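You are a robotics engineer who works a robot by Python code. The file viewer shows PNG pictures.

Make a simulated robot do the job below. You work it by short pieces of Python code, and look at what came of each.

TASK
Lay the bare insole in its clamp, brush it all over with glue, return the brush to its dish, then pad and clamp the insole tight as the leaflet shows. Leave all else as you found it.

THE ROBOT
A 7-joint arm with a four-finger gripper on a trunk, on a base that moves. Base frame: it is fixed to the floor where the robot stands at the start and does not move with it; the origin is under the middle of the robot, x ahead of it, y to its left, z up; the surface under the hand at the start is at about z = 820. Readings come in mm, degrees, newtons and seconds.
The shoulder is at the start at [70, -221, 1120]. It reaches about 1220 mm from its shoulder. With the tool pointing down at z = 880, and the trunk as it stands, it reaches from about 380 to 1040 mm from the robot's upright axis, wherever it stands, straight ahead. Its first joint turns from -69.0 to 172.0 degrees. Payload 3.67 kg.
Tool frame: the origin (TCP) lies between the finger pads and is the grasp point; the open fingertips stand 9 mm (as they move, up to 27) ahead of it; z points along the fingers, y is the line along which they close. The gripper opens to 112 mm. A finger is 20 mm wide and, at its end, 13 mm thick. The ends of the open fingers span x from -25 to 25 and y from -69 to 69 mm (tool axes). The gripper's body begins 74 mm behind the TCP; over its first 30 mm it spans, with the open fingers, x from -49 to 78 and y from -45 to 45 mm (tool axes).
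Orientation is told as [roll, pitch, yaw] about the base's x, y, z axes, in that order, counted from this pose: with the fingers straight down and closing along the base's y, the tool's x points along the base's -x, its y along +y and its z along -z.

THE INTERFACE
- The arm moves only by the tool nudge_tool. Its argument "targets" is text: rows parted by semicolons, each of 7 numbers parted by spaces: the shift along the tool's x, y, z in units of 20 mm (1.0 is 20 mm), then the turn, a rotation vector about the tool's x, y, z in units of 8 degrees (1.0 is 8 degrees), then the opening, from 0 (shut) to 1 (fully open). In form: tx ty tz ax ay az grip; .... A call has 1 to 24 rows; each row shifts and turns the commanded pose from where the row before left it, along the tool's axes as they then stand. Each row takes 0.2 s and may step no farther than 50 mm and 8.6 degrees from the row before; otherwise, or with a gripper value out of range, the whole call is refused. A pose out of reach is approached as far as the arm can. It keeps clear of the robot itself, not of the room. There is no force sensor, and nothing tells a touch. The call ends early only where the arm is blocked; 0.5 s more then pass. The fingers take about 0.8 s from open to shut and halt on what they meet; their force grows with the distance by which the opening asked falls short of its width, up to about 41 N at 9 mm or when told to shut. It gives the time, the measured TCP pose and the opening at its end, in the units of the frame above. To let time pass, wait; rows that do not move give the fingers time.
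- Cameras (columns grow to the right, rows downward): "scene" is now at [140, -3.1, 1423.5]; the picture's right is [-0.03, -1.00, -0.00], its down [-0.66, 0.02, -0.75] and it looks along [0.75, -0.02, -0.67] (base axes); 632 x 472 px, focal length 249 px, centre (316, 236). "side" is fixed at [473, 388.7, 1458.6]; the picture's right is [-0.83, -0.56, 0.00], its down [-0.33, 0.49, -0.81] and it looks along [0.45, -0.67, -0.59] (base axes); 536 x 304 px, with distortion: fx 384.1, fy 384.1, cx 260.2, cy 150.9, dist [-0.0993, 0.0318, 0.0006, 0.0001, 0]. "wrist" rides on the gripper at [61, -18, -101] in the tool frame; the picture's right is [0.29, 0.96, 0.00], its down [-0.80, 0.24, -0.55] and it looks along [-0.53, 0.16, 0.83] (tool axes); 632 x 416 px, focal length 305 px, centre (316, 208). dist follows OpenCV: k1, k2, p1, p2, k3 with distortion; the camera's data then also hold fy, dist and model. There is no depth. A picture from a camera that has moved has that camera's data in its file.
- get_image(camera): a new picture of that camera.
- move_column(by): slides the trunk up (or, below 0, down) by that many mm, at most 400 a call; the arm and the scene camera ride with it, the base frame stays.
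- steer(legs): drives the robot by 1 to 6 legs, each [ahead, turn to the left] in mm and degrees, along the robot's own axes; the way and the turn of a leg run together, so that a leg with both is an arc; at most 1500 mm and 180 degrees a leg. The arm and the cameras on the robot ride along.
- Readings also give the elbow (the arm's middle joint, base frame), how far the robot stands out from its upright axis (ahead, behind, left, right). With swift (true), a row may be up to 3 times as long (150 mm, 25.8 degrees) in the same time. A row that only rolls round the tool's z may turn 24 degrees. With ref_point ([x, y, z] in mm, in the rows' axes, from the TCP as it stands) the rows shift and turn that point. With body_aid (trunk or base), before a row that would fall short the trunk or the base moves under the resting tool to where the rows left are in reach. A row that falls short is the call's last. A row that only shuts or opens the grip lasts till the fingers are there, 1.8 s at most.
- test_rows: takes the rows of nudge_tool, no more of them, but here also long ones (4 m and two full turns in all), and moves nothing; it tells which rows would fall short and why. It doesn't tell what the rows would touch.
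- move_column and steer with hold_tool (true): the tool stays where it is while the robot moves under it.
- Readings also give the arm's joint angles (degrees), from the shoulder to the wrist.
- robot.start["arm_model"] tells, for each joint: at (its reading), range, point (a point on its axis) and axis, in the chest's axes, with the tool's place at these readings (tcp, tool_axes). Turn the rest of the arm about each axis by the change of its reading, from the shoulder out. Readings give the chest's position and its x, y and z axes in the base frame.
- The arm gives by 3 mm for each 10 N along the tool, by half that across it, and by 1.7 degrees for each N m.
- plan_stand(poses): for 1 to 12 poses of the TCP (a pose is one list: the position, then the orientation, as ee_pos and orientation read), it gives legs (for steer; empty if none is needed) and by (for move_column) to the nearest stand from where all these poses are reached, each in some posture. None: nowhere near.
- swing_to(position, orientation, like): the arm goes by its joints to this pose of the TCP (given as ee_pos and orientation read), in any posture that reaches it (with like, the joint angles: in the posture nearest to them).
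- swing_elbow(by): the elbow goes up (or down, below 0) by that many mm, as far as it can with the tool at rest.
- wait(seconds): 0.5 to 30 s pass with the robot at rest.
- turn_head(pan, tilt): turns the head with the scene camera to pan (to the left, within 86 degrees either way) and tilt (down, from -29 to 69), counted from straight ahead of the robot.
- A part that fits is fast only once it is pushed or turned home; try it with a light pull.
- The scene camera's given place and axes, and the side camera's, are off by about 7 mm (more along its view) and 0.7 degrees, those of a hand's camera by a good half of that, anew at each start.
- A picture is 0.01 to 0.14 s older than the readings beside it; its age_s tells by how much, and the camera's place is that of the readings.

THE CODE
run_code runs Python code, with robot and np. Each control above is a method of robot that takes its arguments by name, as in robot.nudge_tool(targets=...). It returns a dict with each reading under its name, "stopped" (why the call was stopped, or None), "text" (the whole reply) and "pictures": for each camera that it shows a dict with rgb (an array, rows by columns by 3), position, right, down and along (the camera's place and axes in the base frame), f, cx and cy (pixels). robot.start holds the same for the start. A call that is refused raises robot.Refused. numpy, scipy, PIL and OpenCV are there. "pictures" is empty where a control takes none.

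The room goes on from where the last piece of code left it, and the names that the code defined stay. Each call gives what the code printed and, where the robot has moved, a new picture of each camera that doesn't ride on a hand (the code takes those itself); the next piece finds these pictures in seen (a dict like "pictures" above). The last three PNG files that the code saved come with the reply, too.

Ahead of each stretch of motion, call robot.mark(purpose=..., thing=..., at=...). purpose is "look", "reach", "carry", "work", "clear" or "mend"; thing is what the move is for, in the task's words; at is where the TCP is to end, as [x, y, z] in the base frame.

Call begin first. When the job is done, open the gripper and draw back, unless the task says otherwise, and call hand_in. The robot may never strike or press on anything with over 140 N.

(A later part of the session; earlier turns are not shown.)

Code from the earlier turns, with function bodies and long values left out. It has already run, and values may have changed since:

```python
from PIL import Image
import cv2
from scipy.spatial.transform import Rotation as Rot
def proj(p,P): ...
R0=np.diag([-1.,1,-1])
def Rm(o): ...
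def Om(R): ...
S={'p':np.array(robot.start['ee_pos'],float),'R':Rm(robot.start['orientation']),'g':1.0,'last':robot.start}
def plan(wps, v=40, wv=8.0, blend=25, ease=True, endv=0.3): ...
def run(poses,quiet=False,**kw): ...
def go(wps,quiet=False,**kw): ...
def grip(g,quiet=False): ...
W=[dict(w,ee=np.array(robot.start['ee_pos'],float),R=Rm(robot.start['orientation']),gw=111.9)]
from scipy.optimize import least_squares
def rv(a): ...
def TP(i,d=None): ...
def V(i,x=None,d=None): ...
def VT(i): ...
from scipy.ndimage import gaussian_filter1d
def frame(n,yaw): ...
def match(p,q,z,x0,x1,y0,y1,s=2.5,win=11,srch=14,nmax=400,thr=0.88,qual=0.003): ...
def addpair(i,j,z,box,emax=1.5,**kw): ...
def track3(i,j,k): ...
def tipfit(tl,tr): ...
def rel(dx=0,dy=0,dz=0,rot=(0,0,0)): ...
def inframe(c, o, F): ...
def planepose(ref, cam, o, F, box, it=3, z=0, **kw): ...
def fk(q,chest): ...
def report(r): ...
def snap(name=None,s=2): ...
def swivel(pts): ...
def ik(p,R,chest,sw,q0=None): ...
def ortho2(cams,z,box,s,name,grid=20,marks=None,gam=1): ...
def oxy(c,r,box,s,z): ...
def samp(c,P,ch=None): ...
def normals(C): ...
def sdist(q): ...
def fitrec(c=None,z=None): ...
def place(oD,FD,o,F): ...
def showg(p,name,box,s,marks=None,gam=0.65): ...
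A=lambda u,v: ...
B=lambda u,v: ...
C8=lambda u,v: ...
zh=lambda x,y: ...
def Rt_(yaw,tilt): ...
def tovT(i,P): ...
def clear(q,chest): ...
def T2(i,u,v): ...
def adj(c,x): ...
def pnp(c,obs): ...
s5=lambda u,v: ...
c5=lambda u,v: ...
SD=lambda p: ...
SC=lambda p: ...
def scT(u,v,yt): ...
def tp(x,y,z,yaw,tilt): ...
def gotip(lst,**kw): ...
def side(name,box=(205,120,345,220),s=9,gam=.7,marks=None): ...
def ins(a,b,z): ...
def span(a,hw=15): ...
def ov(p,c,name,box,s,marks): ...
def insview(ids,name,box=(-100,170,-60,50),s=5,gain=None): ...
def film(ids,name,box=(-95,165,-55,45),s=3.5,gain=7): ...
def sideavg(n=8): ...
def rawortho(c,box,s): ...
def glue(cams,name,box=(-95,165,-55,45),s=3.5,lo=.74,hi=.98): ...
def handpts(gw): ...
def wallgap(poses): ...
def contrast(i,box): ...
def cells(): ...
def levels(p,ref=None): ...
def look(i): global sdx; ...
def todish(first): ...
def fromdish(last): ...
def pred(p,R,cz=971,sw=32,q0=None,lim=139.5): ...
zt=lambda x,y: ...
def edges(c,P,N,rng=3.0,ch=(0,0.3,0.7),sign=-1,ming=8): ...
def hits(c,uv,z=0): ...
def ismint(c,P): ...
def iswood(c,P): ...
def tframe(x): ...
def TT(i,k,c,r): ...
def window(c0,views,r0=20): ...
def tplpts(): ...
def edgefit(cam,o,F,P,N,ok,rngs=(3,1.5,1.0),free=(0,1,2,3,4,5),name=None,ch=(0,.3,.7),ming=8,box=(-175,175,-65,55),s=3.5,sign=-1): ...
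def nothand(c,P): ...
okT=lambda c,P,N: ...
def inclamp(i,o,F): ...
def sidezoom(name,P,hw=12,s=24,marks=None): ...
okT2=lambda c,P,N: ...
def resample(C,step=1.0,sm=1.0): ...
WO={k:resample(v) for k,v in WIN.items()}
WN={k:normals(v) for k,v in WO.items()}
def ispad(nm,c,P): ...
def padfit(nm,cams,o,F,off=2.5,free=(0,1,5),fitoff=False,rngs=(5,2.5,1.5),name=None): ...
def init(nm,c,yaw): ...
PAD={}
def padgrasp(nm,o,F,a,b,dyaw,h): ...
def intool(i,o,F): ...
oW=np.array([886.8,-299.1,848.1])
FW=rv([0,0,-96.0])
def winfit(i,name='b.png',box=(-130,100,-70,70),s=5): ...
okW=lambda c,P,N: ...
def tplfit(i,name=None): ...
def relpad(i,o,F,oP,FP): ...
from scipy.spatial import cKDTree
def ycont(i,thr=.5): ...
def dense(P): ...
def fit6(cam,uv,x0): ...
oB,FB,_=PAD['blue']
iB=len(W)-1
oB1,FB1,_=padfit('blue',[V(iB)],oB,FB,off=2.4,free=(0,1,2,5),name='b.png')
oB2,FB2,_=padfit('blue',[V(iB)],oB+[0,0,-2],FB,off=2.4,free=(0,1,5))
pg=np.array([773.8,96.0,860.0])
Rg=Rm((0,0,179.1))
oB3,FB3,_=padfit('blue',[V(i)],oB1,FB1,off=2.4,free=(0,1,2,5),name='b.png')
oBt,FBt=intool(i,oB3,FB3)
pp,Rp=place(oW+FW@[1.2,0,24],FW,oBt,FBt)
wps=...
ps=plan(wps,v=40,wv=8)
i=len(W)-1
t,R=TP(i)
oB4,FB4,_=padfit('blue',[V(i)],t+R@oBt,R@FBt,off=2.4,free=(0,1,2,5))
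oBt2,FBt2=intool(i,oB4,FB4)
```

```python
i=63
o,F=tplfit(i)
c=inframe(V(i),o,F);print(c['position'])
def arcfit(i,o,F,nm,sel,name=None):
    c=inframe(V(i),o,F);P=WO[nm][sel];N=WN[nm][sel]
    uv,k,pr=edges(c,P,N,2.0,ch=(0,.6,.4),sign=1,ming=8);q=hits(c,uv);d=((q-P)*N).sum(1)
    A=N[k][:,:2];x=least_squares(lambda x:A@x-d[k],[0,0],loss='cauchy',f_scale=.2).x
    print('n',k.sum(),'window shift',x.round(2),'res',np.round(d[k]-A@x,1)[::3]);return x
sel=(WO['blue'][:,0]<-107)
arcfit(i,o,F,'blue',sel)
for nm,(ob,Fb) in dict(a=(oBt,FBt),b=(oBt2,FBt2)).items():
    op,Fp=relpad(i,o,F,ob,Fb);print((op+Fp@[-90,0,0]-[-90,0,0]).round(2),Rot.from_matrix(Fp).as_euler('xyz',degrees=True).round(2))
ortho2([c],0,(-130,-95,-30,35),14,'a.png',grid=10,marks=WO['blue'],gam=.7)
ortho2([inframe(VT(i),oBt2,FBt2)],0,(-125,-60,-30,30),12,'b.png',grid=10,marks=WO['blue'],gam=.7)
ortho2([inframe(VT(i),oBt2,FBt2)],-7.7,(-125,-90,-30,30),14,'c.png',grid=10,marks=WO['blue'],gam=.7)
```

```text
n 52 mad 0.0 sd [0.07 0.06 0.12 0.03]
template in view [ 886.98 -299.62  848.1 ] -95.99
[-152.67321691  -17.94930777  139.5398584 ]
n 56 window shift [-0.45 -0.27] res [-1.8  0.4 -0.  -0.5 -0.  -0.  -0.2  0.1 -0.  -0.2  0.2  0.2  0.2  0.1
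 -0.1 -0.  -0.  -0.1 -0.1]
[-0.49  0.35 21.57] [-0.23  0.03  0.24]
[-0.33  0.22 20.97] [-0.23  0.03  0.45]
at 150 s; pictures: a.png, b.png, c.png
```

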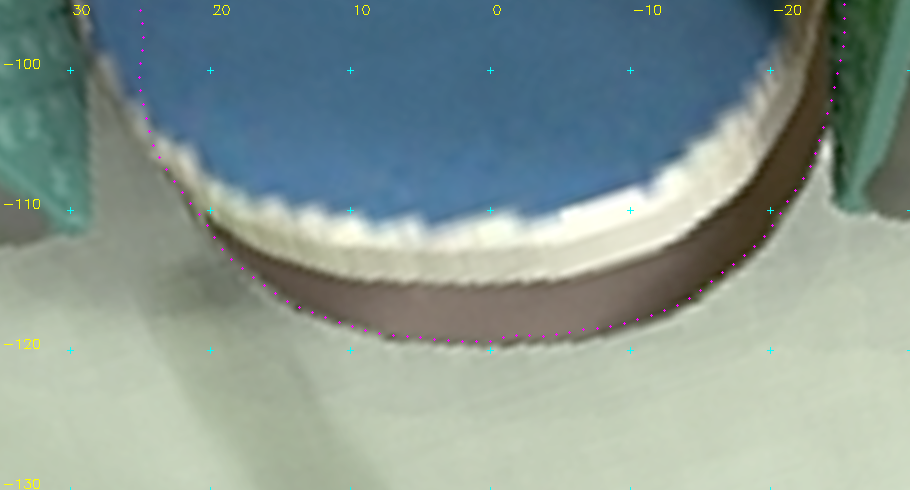

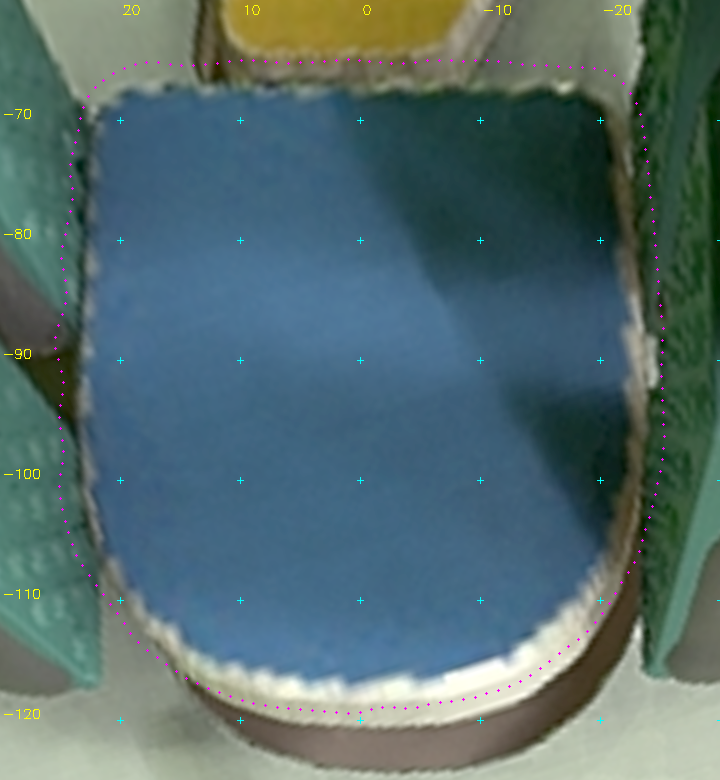

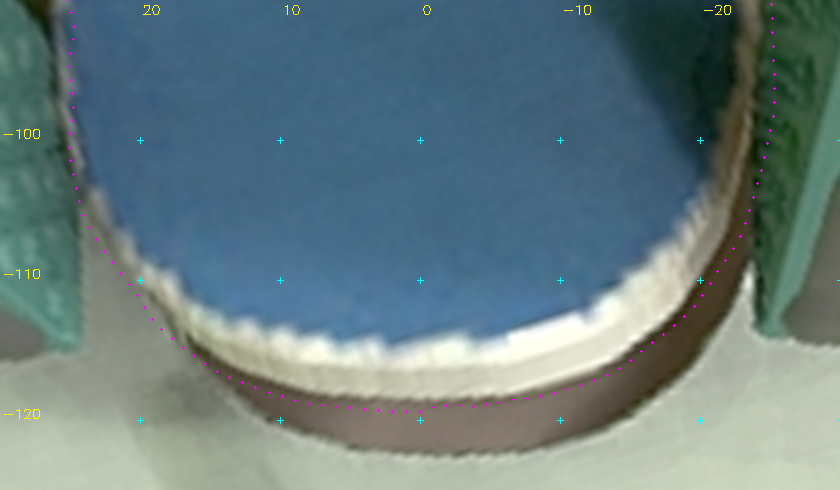

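```python
oBh,FBh=(oBt+oBt2)/2,FBt2
q=S['p']+FW@np.array([0,-.5,-12.0]);Rq=rv([0,0,-.3])@S['R']
go([(q,Rq,None)],v=6)
snap('a.png');i=len(W)-1
o,F=tplfit(i);x=arcfit(i,o,F,'blue',sel)
op,Fp=relpad(i,o,F,oBh,FBh);print((op+Fp@[-90,0,0]-[-90,0,0]).round(2),Rot.from_matrix(Fp).as_euler('xyz',degrees=True).round(2))
ortho2([inframe(V(i),o,F)],0,(-130,-55,-35,35),12,'b.png',grid=10,marks=WO['blue'],gam=.7)
```

```text
t 151.2 pos [896.1, -210.1, 876.6] ori [0.0, -0.1, -95.0] w 47.8 err [ 0.3  0.8 -2.9] [0.18 0.22 0.02] stop None
   joints [120.2, 28.9, 52.0, 75.5, 121.4, 77.5, -51.0] elbow [486.2, -447.5, 1184.2] chest z 970.7 {'shelf': 121, 'leaflet': 36, 'wall': 96, 'back': 109}
wrist picture 64 cam-err [-0.8  0.8 -3.3] [0.07 0.2  0.09]
n 39 mad 0.0 sd [0.07 0.08 0.11 0.04]
template in view [ 886.65 -299.84  846.95] -96.05
n 56 window shift [-0.29 -0.46] res [ 0.4 -0.2 -0.2 -0.1  0.3  0.1 -0.1  0.1  0.  -0.1  0.4  0.3  0.2 -0.1
 -0.2 -0.  -0.  -0.1  0.1]
[-0.26 -1.13  9.76] [-0.22  0.1   0.02]
at 151 s; pictures: scene, side, a.png, b.png
```

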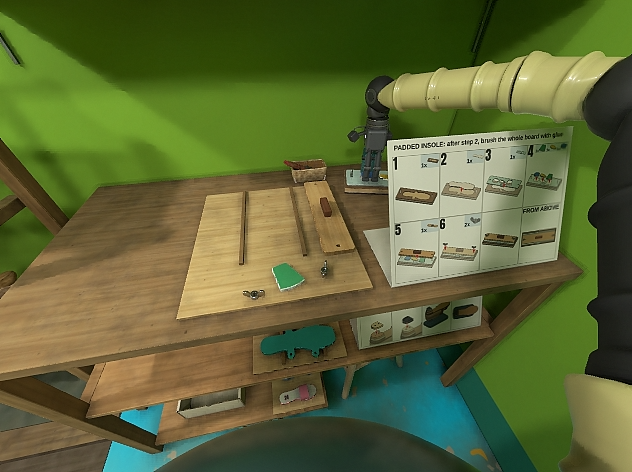

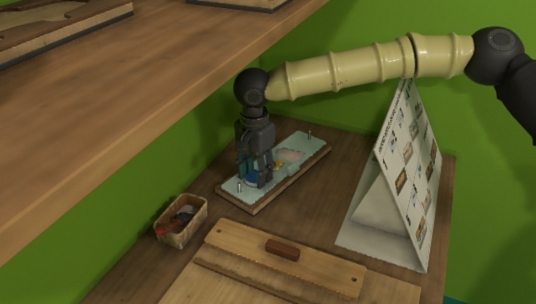

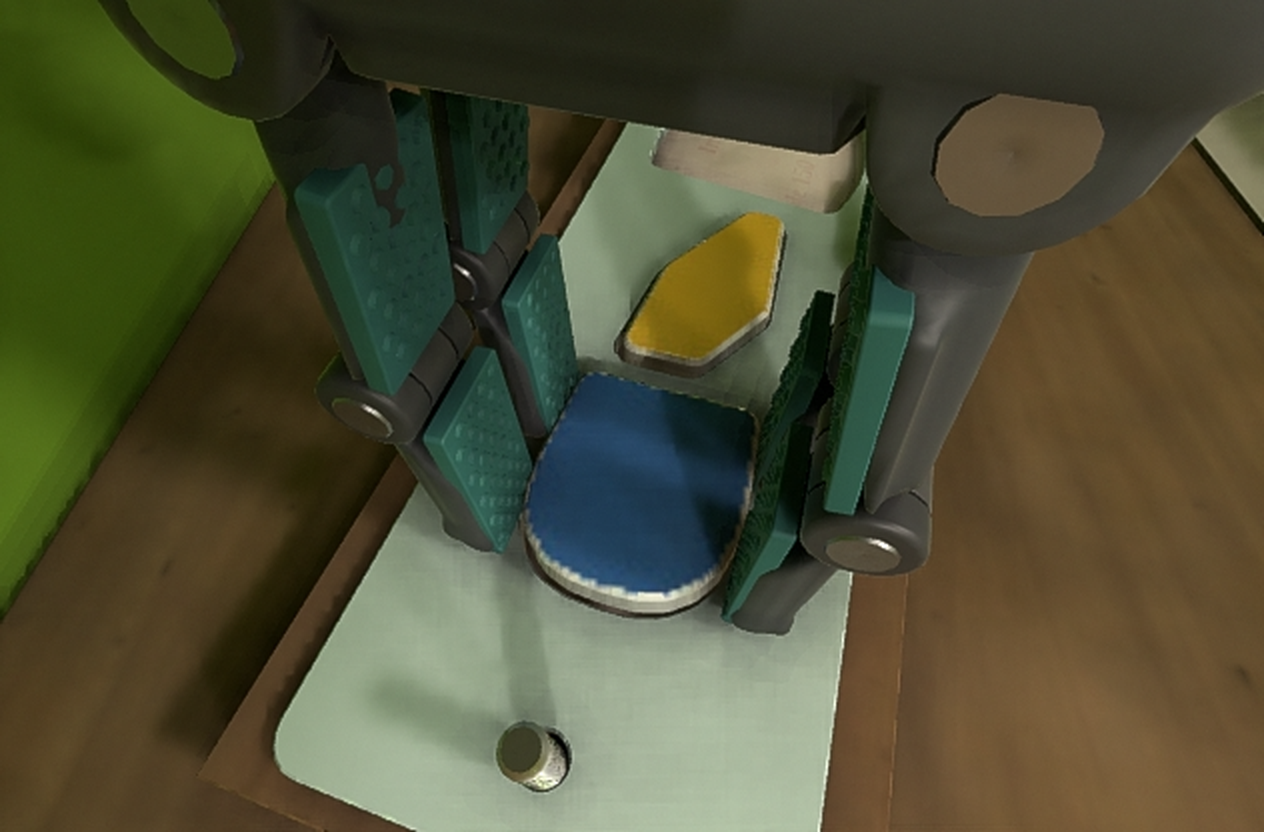

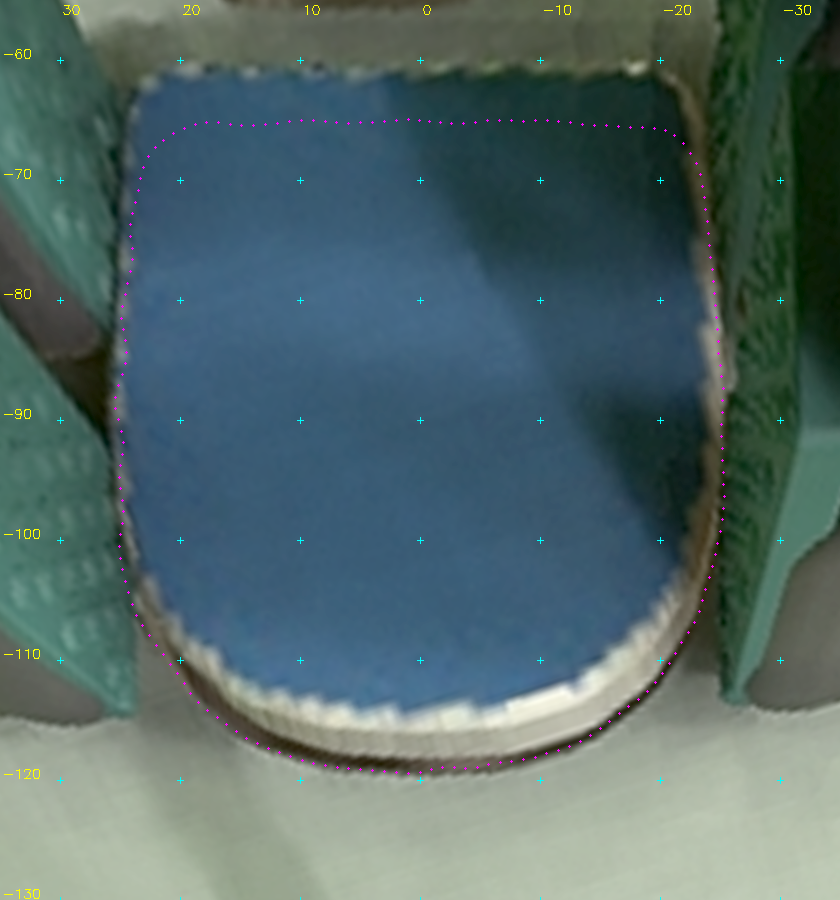

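```python
q0=S['p'].copy()
run([(q0+FW@np.array([0,.6,-.5]),S['R'],S['g']),(q0+FW@np.array([0,.6,-2]),S['R'],S['g']),(q0+FW@np.array([0,.6,-3.6]),S['R'],S['g'])])
snap('a.png');i=len(W)-1
o,F=tplfit(i)
op,Fp=relpad(i,o,F,oBh,FBh);print((op+Fp@[-90,0,0]-[-90,0,0]).round(2),Rot.from_matrix(Fp).as_euler('xyz',degrees=True).round(2))
ortho2([inframe(V(i),o,F)],0,(-130,-55,-35,35),12,'b.png',grid=10,marks=WO['blue'],gam=.7)
```

```text
t 152.1 pos [896.3, -210.0, 875.1] ori [0.0, -0.1, -95.1] w 47.8 err [-0.1  1.  -0.8] [ 0.18  0.22 -0.08] stop None
   joints [120.0, 29.0, 52.0, 75.6, 121.4, 77.3, -50.9] elbow [486.2, -450.1, 1184.0] chest z 970.7 {'shelf': 123, 'leaflet': 33, 'wall': 96, 'back': 110}
wrist picture 65 cam-err [-2.5  0.1  0.5] [-0.01  0.31 -0.01]
n 47 mad 0.01 sd [0.07 0.07 0.11 0.03]
template in view [ 886.13 -300.03  848.4 ] -95.95
[-0.12 -0.92  7.64] [-0.27  0.06 -0.17]
at 152 s; pictures: scene, side, a.png, b.png
```

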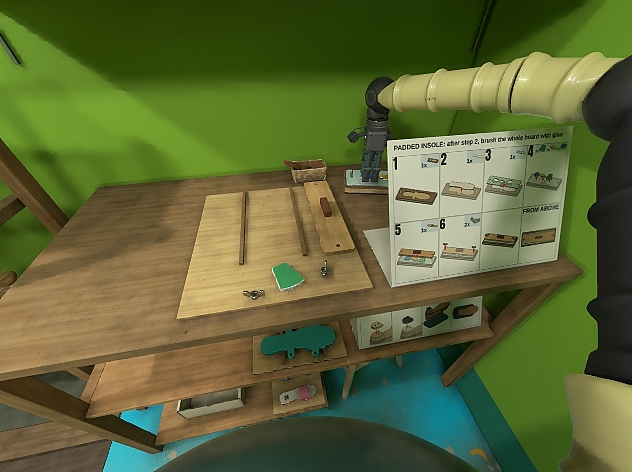

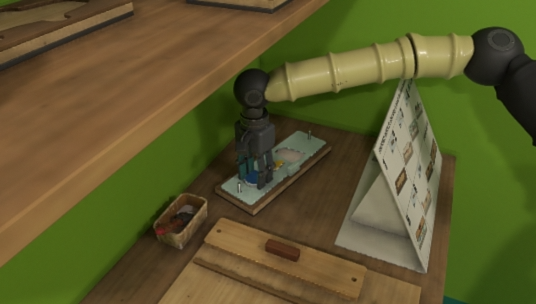

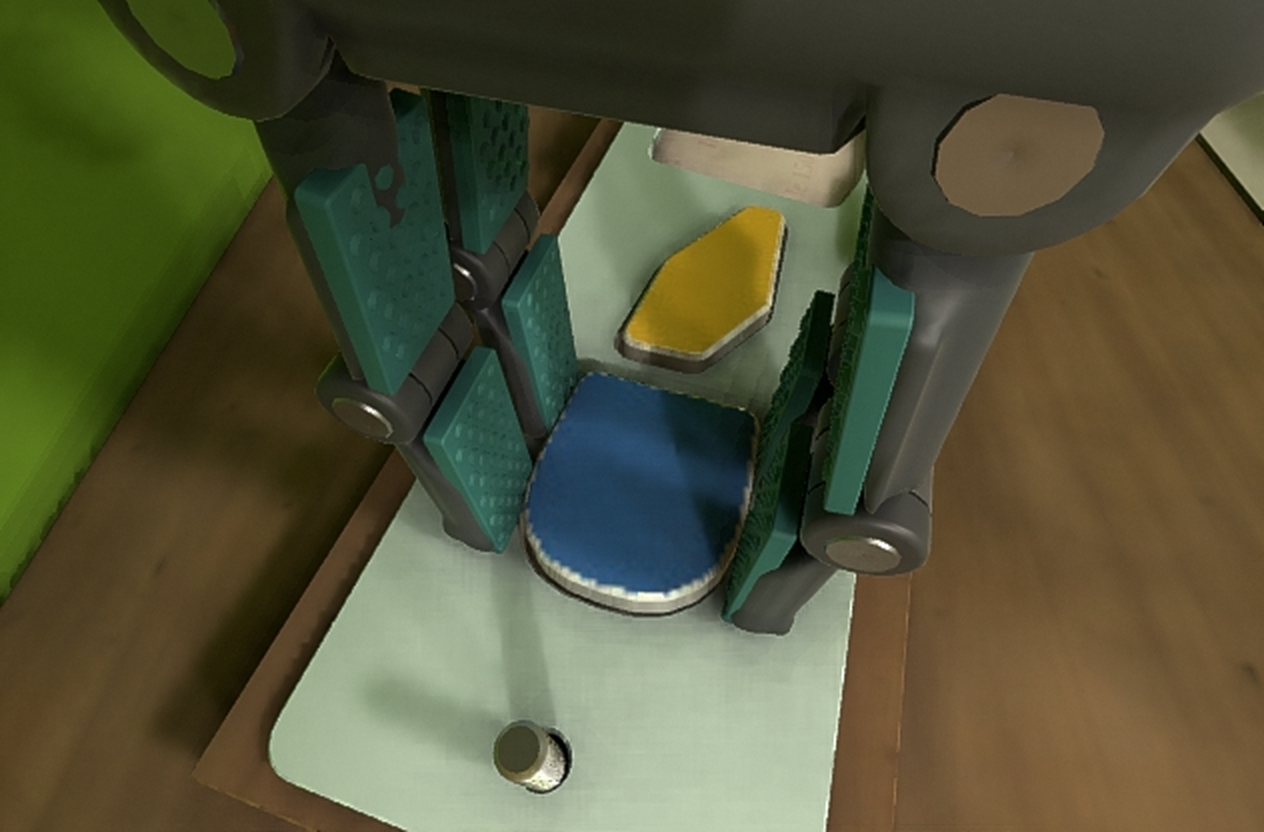

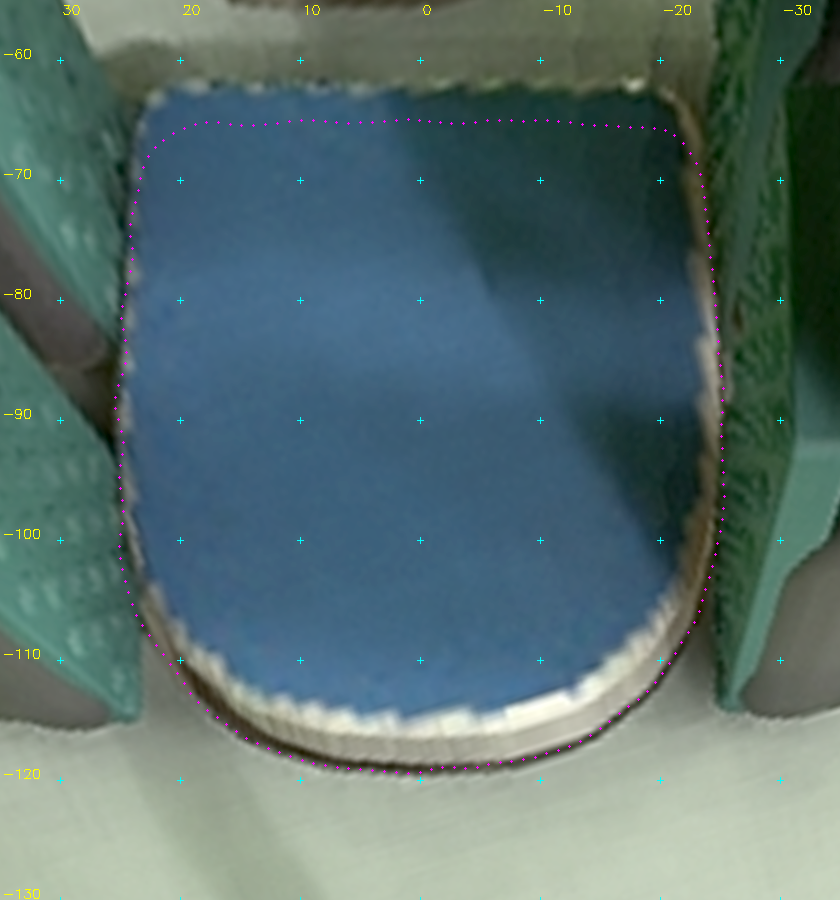

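```python
q0=S['p'].copy()
run([(q0+FW@np.array([0,.8,0]),S['R'],S['g']),(q0+FW@np.array([0,.8,-.7]),S['R'],S['g'])])
snap('a.png');i=len(W)-1
o,F=tplfit(i)
op,Fp=relpad(i,o,F,oBh,FBh);print((op+Fp@[-90,0,0]-[-90,0,0]).round(2),Rot.from_matrix(Fp).as_euler('xyz',degrees=True).round(2))
ortho2([inframe(V(i),o,F)],0,(-130,-55,-35,35),12,'b.png',grid=10,marks=WO['blue'],gam=.7)
```

```text
t 152.5 pos [895.6, -210.5, 874.7] ori [-0.1, -0.1, -95.0] w 47.8 err [-1.6  0.5 -0.5] [0.19 0.32 0.02] stop None
   joints [119.9, 28.9, 52.1, 75.3, 121.4, 77.4, -51.1] elbow [487.5, -445.5, 1186.6] chest z 970.7 {'shelf': 123, 'leaflet': 34, 'wall': 96, 'back': 108}
wrist picture 66 cam-err [-0.5 -0.1  1.2] [ 0.02  0.29 -0.02]
n 36 mad 0.01 sd [0.08 0.08 0.11 0.04]
template in view [ 886.32 -300.02  848.18] -95.98
[ 0.17 -0.12  7.65] [-0.32  0.07 -0.1 ]
at 153 s; pictures: scene, side, a.png, b.png
```

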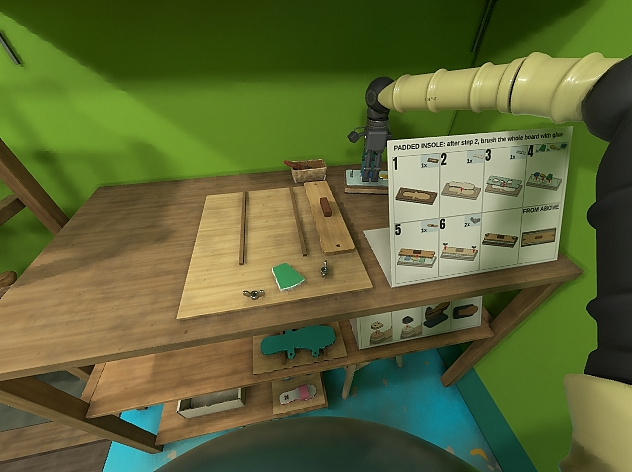

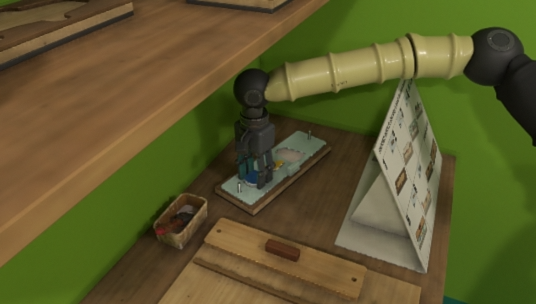

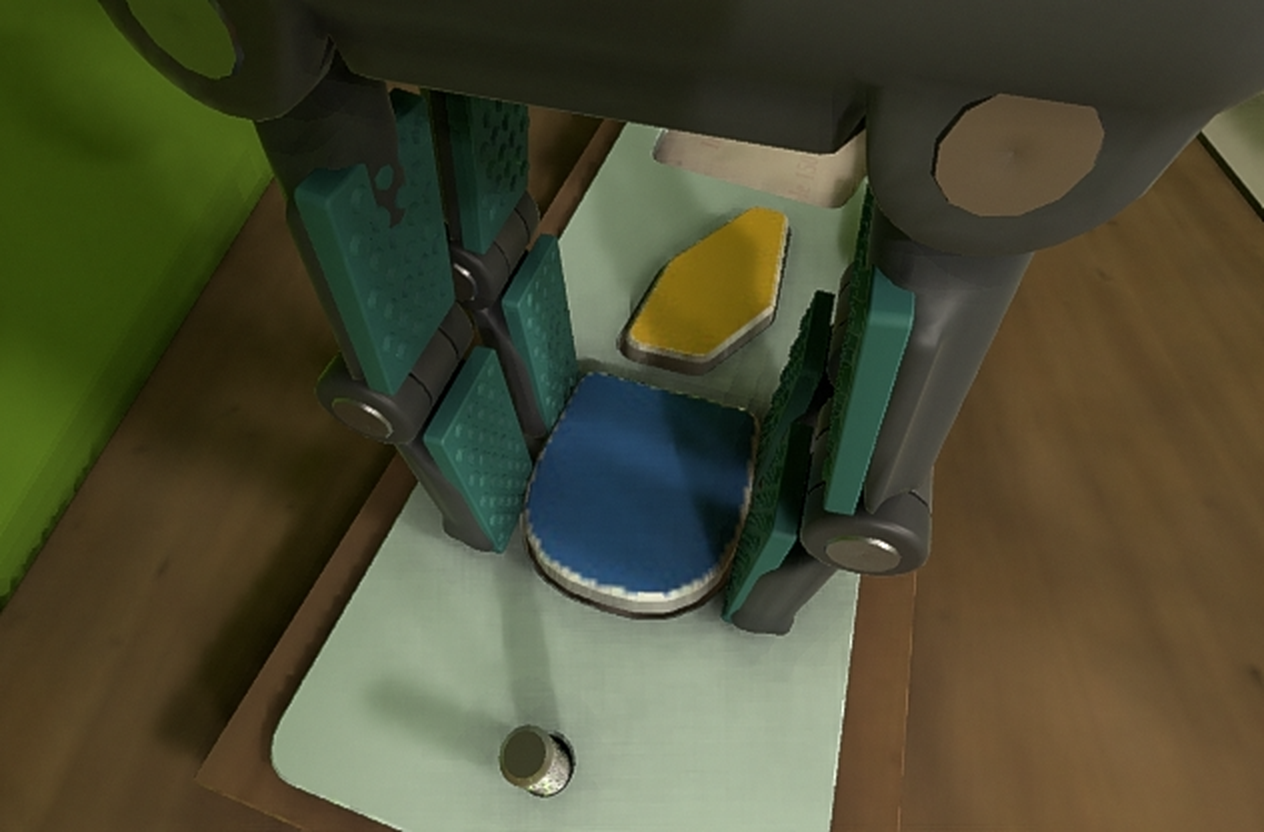

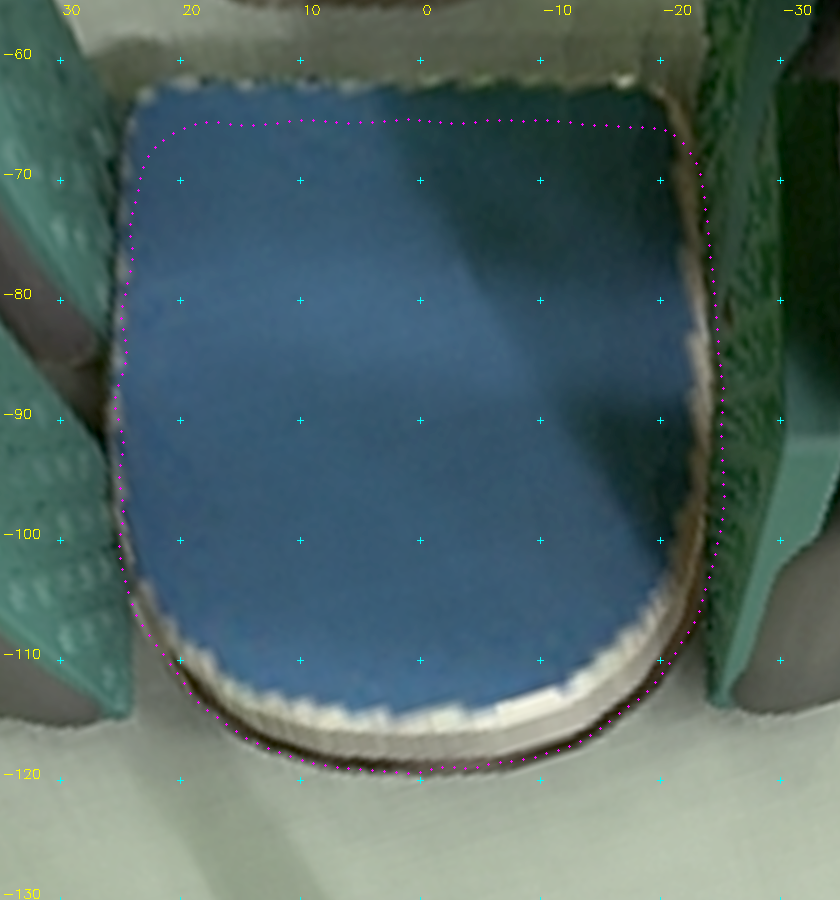

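```python
q0=S['p'].copy()
robot.mark(purpose='clear',thing='blue pad',at=[q0[0],q0[1],915])
run([(q0+[0,0,1.5],S['R'],50/112),(q0+[0,0,1.5],S['R'],56/112)])
snap('a.png');i=len(W)-1
o,F=tplfit(i)
ortho2([inframe(V(i),o,F)],0,(-130,-55,-35,35),12,'b.png',grid=10,marks=WO['blue'],gam=.7)
```

```text
t 153.2 pos [896.5, -210.5, 876.0] ori [0.0, -0.1, -95.0] w 55.6 err [-0.7  0.5 -0.7] [0.18 0.22 0.02] stop None
   joints [119.9, 28.9, 52.1, 75.3, 121.4, 77.4, -51.0] elbow [488.9, -447.2, 1186.4] chest z 970.7 {'shelf': 123, 'leaflet': 34, 'wall': 96, 'back': 108}
wrist picture 67 cam-err [-0.2  2.1 -0.4] [0.08 0.2  0.08]
n 44 mad 0.0 sd [0.08 0.07 0.11 0.03]
template in view [ 886.85 -299.62  848.35] -95.96
at 153 s; pictures: scene, side, a.png, b.png
```

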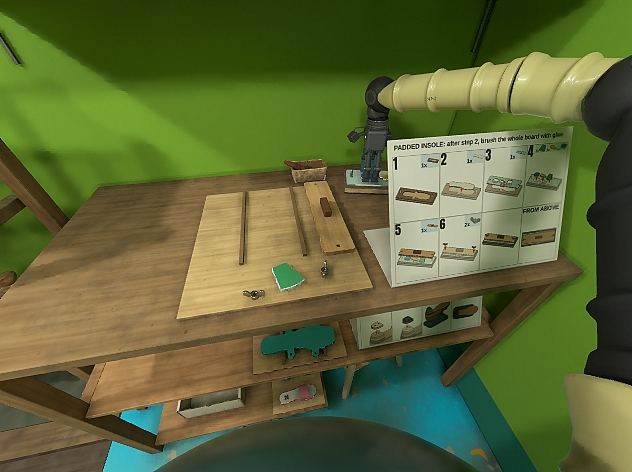

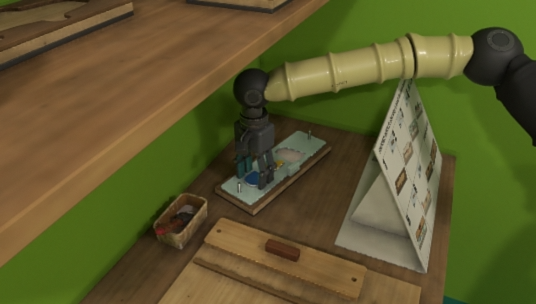

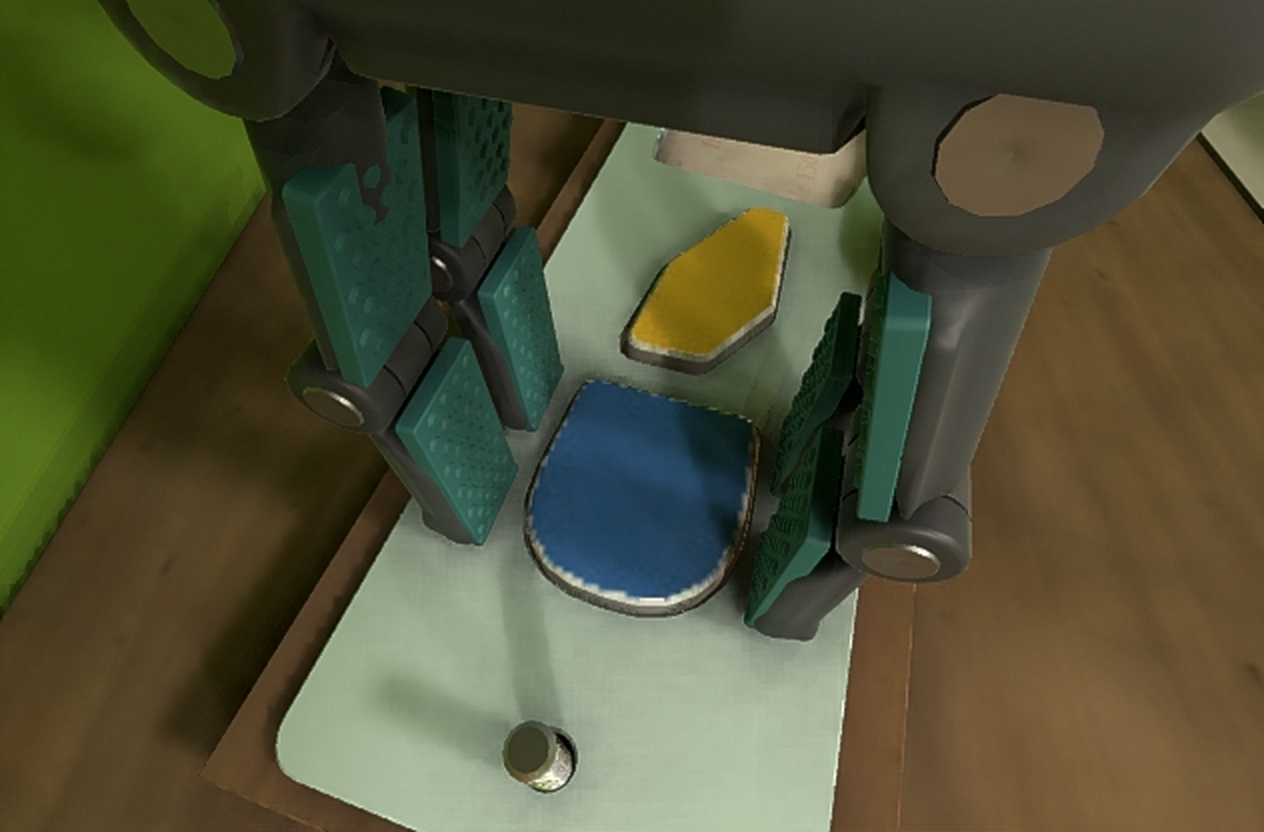

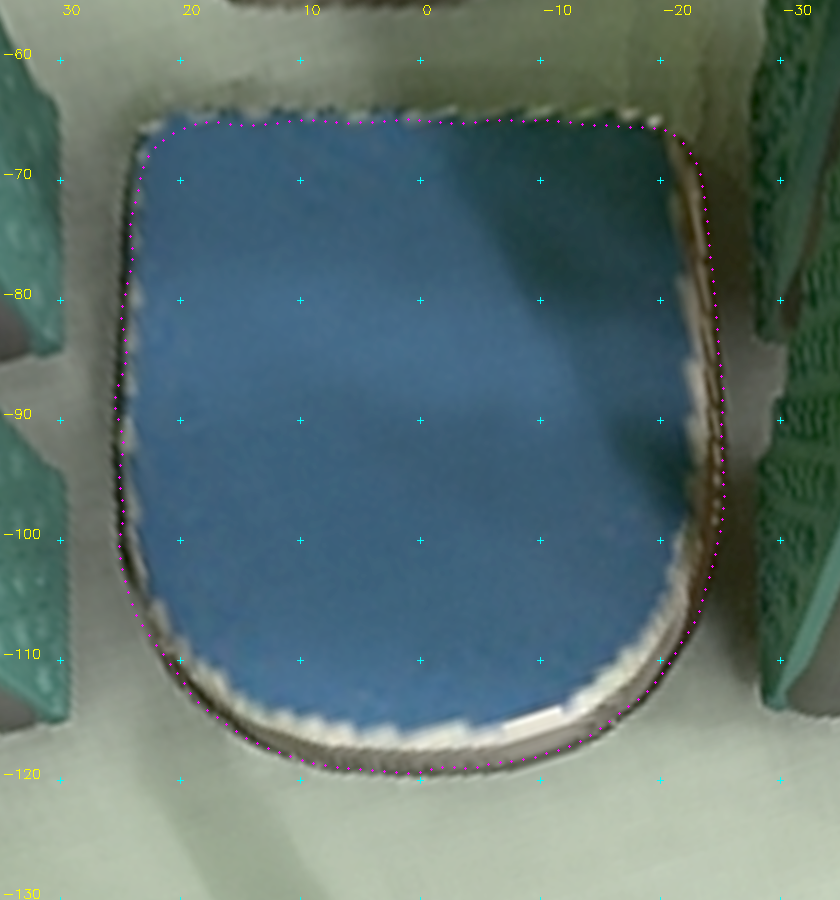

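```python
def pcont(i,nm,ctr=(316,190),amin=1200):
    im=cv2.resize(np.asarray(W[i]['rgb']).astype(np.float32),None,fx=6,fy=6,interpolation=cv2.INTER_CUBIC)
    r,g,b=im[...,0],im[...,1],im[...,2]
    m={'blue':(b>1.45*r)&(b>.93*g)&(b>25),'green':(g>1.6*r)&(g>1.25*b)&(b>.8*r)}[nm].astype(np.uint8)
    m=cv2.morphologyEx(m,cv2.MORPH_OPEN,np.ones((15,15),np.uint8))
    cs,_=cv2.findContours(m,cv2.RETR_EXTERNAL,cv2.CHAIN_APPROX_NONE)
    cs=[c for c in cs if cv2.contourArea(c)>36*amin]
    c=min(cs,key=lambda c:np.linalg.norm(c[:,0].mean(0)/6-ctr))
    return (c[::6,0]+.5)/6
def fit6b(cam,uv,ref,o,F,x0,c0):
    tr=cKDTree(dense(ref)[:,:2]);c0=np.array(c0,float)
    def f(x):
        Fx=F@rv(x[3:]);q=hits(inframe(cam,o+F@(x[:3]+c0)-Fx@c0,Fx),uv);return tr.query(q[:,:2])[0]
    r=least_squares(f,x0,loss='soft_l1',f_scale=.2);return r.x.round(2),np.median(r.fun).round(3)
refB=hits(inframe(VT(66),oBh,FBh),pcont(66,'blue'));print(refB.min(0),refB.max(0))
print(fit6b(V(67),pcont(67,'blue'),refB,o,F,np.array([0,0,3.5,0,0,0.]),[-90,0,0]))
oG,FG,_=PAD['green'];oG=oG.copy();oG[2]=838.5
pg,Rg=padgrasp('green',oG,FG,53,0,0,19);print(pg,Om(Rg))
hov=np.array([pg[0],pg[1],893.])
wps=[((S['p'][0],S['p'][1],900),None,None),((875,-195,920),(0,0,-93),None),((700,-20,924),(0,0,-78),75/112),((530,42,916),(0,0,-63),88/112),(hov,Rg,88/112)]
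ps=plan(wps,v=44,wv=8)
print(len(ps),wallgap(ps).min())
for p,R,g in ps[::3]+[ps[-1]]: print(p.round(),pred(p,R))
```

```text
[-1.17075333e+02 -2.22141464e+01 -1.42108547e-14] [-6.73784916e+01  2.31941913e+01  1.42108547e-14]
(array([-1.82, -1.24,  9.28, -3.73,  2.34,  0.75]), np.float64(0.251))
[492.81725345  47.72779715 857.5       ] [  0.           0.         -61.28867748]
14 104.0
[ 895. -210.  898.] ([130, 20, 33, 75, 139, 69, -59], 38, {'shelf': 72, 'leaflet': 87, 'wall': 168, 'back': 112})
[ 811. -131.  921.] ([137, 20, 36, 89, 139, 66, -56], 38, {'shelf': 64, 'leaflet': 100, 'wall': 184, 'back': 182})
[721. -41. 924.] ([141, 17, 40, 100, 139, 62, -52], 37, {'shelf': 82, 'leaflet': 88, 'wall': 219, 'back': 257})
[608.  14. 920.] ([146, 16, 45, 113, 139, 57, -50], 35, {'shelf': 133, 'leaflet': 113, 'wall': 239, 'back': 360})
[504.  46. 900.] ([150, 13, 49, 125, 139, 51, -48], 32, {'shelf': 202, 'leaflet': 169, 'wall': 266, 'back': 458})
[493.  48. 893.] ([150, 13, 49, 126, 138, 50, -47], 32, {'shelf': 209, 'leaflet': 173, 'wall': 267, 'back': 468})
at 153 s; pictures: none, as the robot has not moved
```

```python
def prof_cont(cam,o,F,nm,off=2.4,rng=2.5,ch=None):
    # strongest chroma step along each outline normal, shadow-proof
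    c=inframe(cam,o,F);P=WO[nm]-WN[nm]*off;N=WN[nm];ds=np.arange(-rng,rng+.01,.1)
    Q=P[:,None]+N[:,None]*ds[None,:,None]
    r,g,b=[samp(c,Q,k) for k in([1,0,0],[0,1,0],[0,0,1])]
    pr=r/(r+g+b+10)
    gr=gaussian_filter1d(pr,2.5,axis=1,order=1)*10;j=gr.argmax(1);k=(j>1)&(j<len(ds)-2)&(gr.max(1)>.04)
    return proj(c,P+N*ds[j][:,None]),k
def fit6c(cam,o,F,nm,c0,ref=None,free=(0,1,2,3,4,5),off=2.4,rngs=(2.5,1.8,1.5)):
    c0=np.array(c0,float);N=WN[nm];P=WO[nm]-N*off if ref is None else ref[0]
    for rg in rngs:
        uv,k=prof_cont(cam,o,F,nm,off,rg)
        if ref is not None: k&=ref[1]
        def tf(z):
            x=np.zeros(6);x[list(free)]=z;Fx=F@rv(x[3:]);return o+F@(x[:3]+c0)-Fx@c0,Fx
        r=least_squares(lambda z:np.r_[((hits(inframe(cam,*tf(z)),uv[k])-P[k])*N[k]).sum(1),z*.01],np.zeros(len(free)),loss='cauchy',f_scale=.3)
        o,F=tf(r.x)
    print('n',k.sum(),'mad',np.median(abs(r.fun)).round(2));return o,F
uv,k=prof_cont(VT(66),oBh,FBh,'blue');refB=(hits(inframe(VT(66),oBh,FBh),uv),k)
o,F=tplfit(67)
ob,Fb=fit6c(V(67),o+F@[0,0,4],F,'blue',[-90,0,0],refB)
print((F.T@(ob+Fb@[-90,0,0]-o)).round(2),Rot.from_matrix(F.T@Fb).as_rotvec(degrees=True).round(2))
im=np.array(Image.fromarray(W[67]['rgb'][::-1,::-1]).crop((245,175,405,320)).resize((1120,1015),Image.BICUBIC));im=(255*(im/255.)**.7).astype(np.uint8);Image.fromarray(im).save('b.png')
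```

```text
n 44 mad 0.0 sd [0.08 0.07 0.11 0.03]
template in view [ 886.85 -299.62  848.35] -95.96
n 185 mad 0.09
[-90.17  -0.1    4.41] [ 0.13 -0.67 -0.09]
at 153 s; pictures: b.png
```

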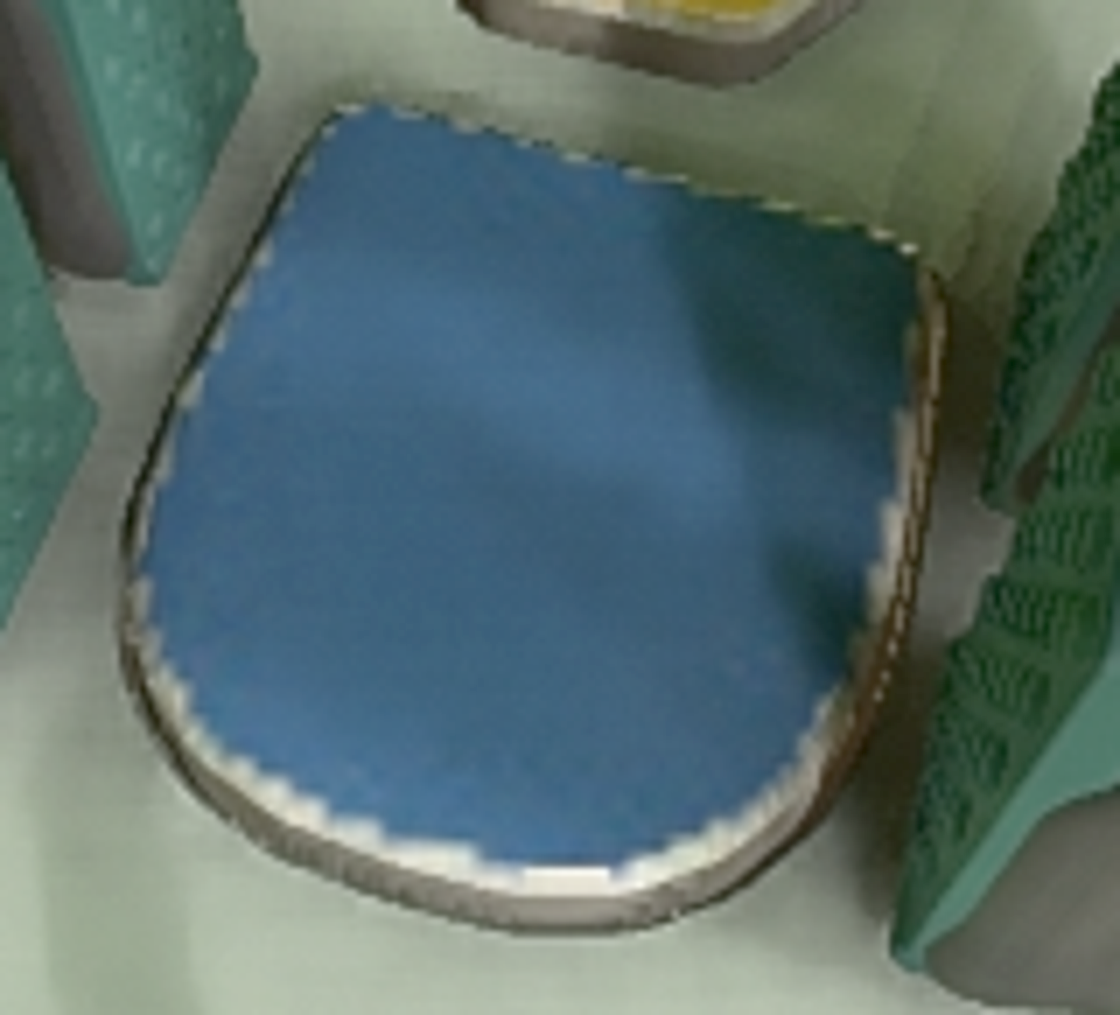

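```python
robot.mark(purpose='reach',thing='green pad',at=pg.round(1).tolist())
run(ps)
snap('a.png');iG=len(W)-1
oG1,FG1=fit6c(V(iG),oG,FG,'green',[53,0,0],free=(0,1,2,5),rngs=(5,3,2,1.5))
print(oG1+FG1@[53,0,0],Rot.from_matrix(FG1).as_euler('xyz',degrees=True))
ortho2([inframe(V(iG),oG1,FG1)],0,(10,100,-55,55),8,'b.png',grid=10,marks=WO['green'],gam=.7)
```

```text
t 156.5 pos [490.4, 48.0, 890.3] ori [0.0, 0.0, -61.1] w 88.4 err [-2.4  0.3 -2.7] [0.   0.   0.19] stop None
   joints [134.5, 22.4, 64.5, 125.8, 122.8, 64.4, -32.6] elbow [430.5, -390.6, 1306.2] chest z 970.2 {'shelf': 194, 'leaflet': 129, 'wall': 178, 'back': 468}
wrist picture 68 cam-err [-1.1 -0.4  0.2] [-0.23  0.    0.1 ]
n 231 mad 0.21
[491.90049373  46.90732077 838.95770703] [  0.          0.        -61.3302104]
at 156 s; pictures: scene, side, a.png, b.png
```

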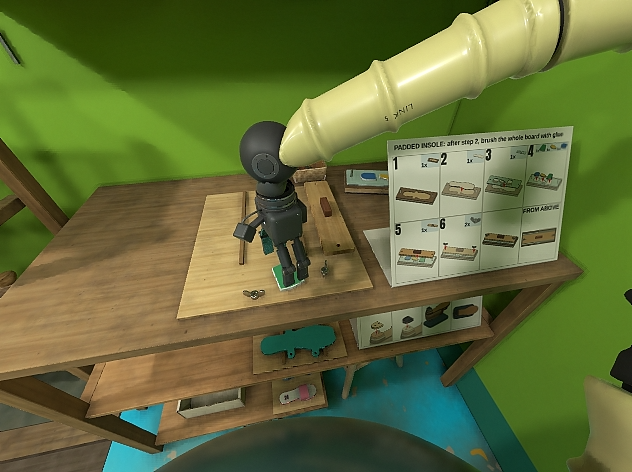

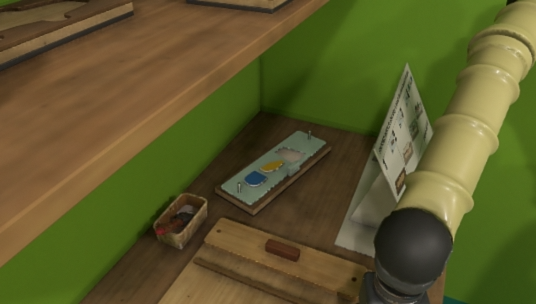

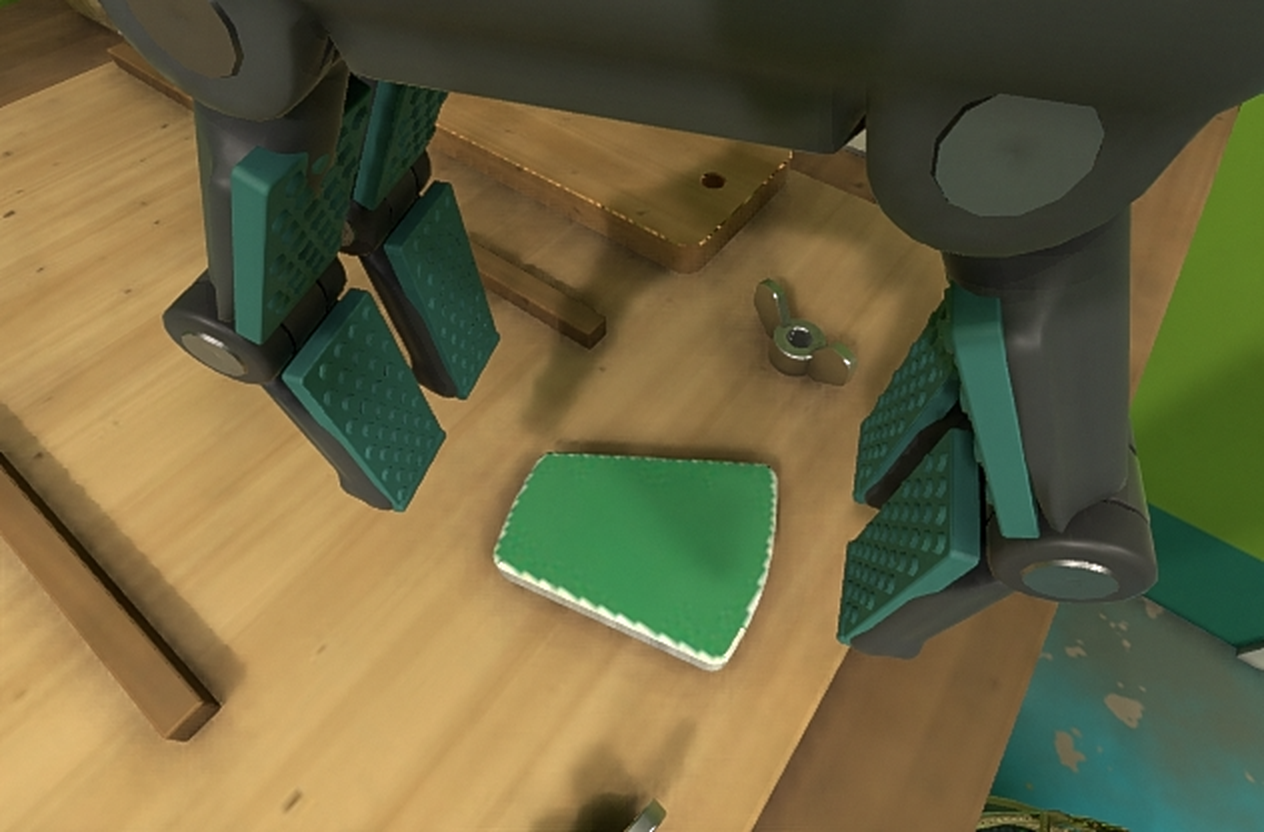

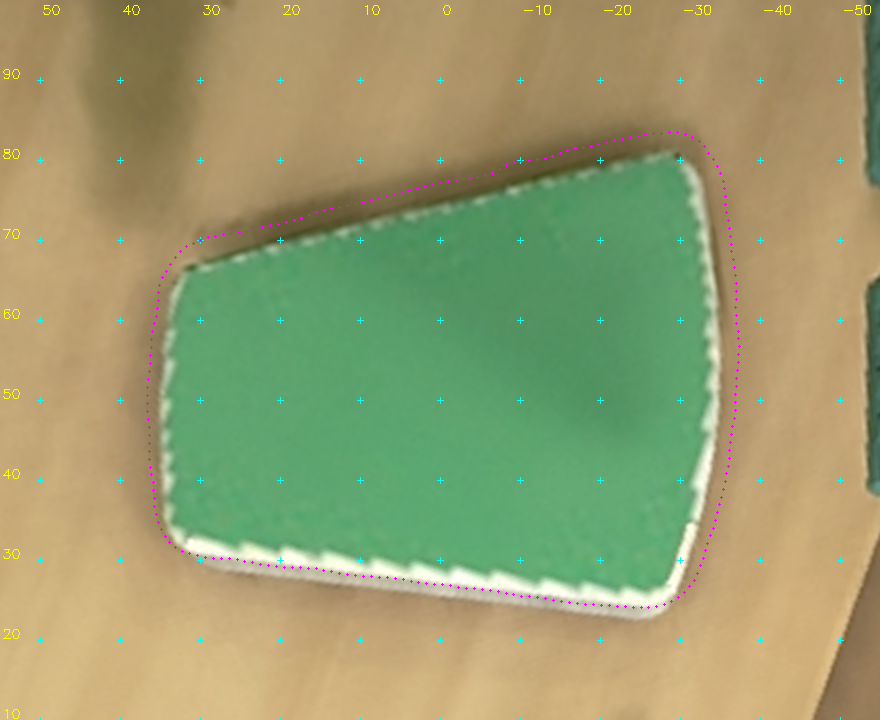

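```python
pg=oG1+FG1@[53,-.3,0]+[1.5,0,0];pg[2]=859.6;Rg=Rm((0,0,-63.8))
robot.mark(purpose='reach',thing='green pad',at=pg.round(1).tolist())
go([((pg[0],pg[1],872),Rg,82/112),(pg,Rg,81/112)],v=18,quiet=True)
grip(65/112)
snap('a.png');i=len(W)-1
oG3,FG3=fit6c(V(i),oG1,FG1,'green',[53,0,0],free=(0,1,2,5),rngs=(4,2.5,1.5))
oGt,FGt=intool(i,oG3,FG3);print(oGt+FGt@[53,0,0],Rot.from_matrix(R0@FGt).as_rotvec(degrees=True))
ortho2([inframe(V(i),oG3,FG3)],0,(10,100,-55,55),8,'b.png',grid=10,marks=WO['green'],gam=.7)
```

```text
t 158.2 pos [492.2, 46.2, 859.4] ori [-0.2, 0.1, -63.4] w 71.0 err [-0.9 -0.6 -0.2] [0.   0.22 0.4 ] stop None
   joints [133.0, 21.4, 62.1, 127.0, 119.9, 61.3, -28.9] elbow [442.4, -381.4, 1295.5] chest z 970.2 {'shelf': 190, 'leaflet': 111, 'wall': 185, 'back': 468}
wrist picture 69 cam-err [-2.  -0.6 -0.8] [-0.07  0.07  0.45]
n 231 mad 0.24
[ 0.5818369   0.54277657 20.11348019] [ 0.14772604 -0.03882213  2.18250132]
at 158 s; pictures: scene, side, a.png, b.png
```

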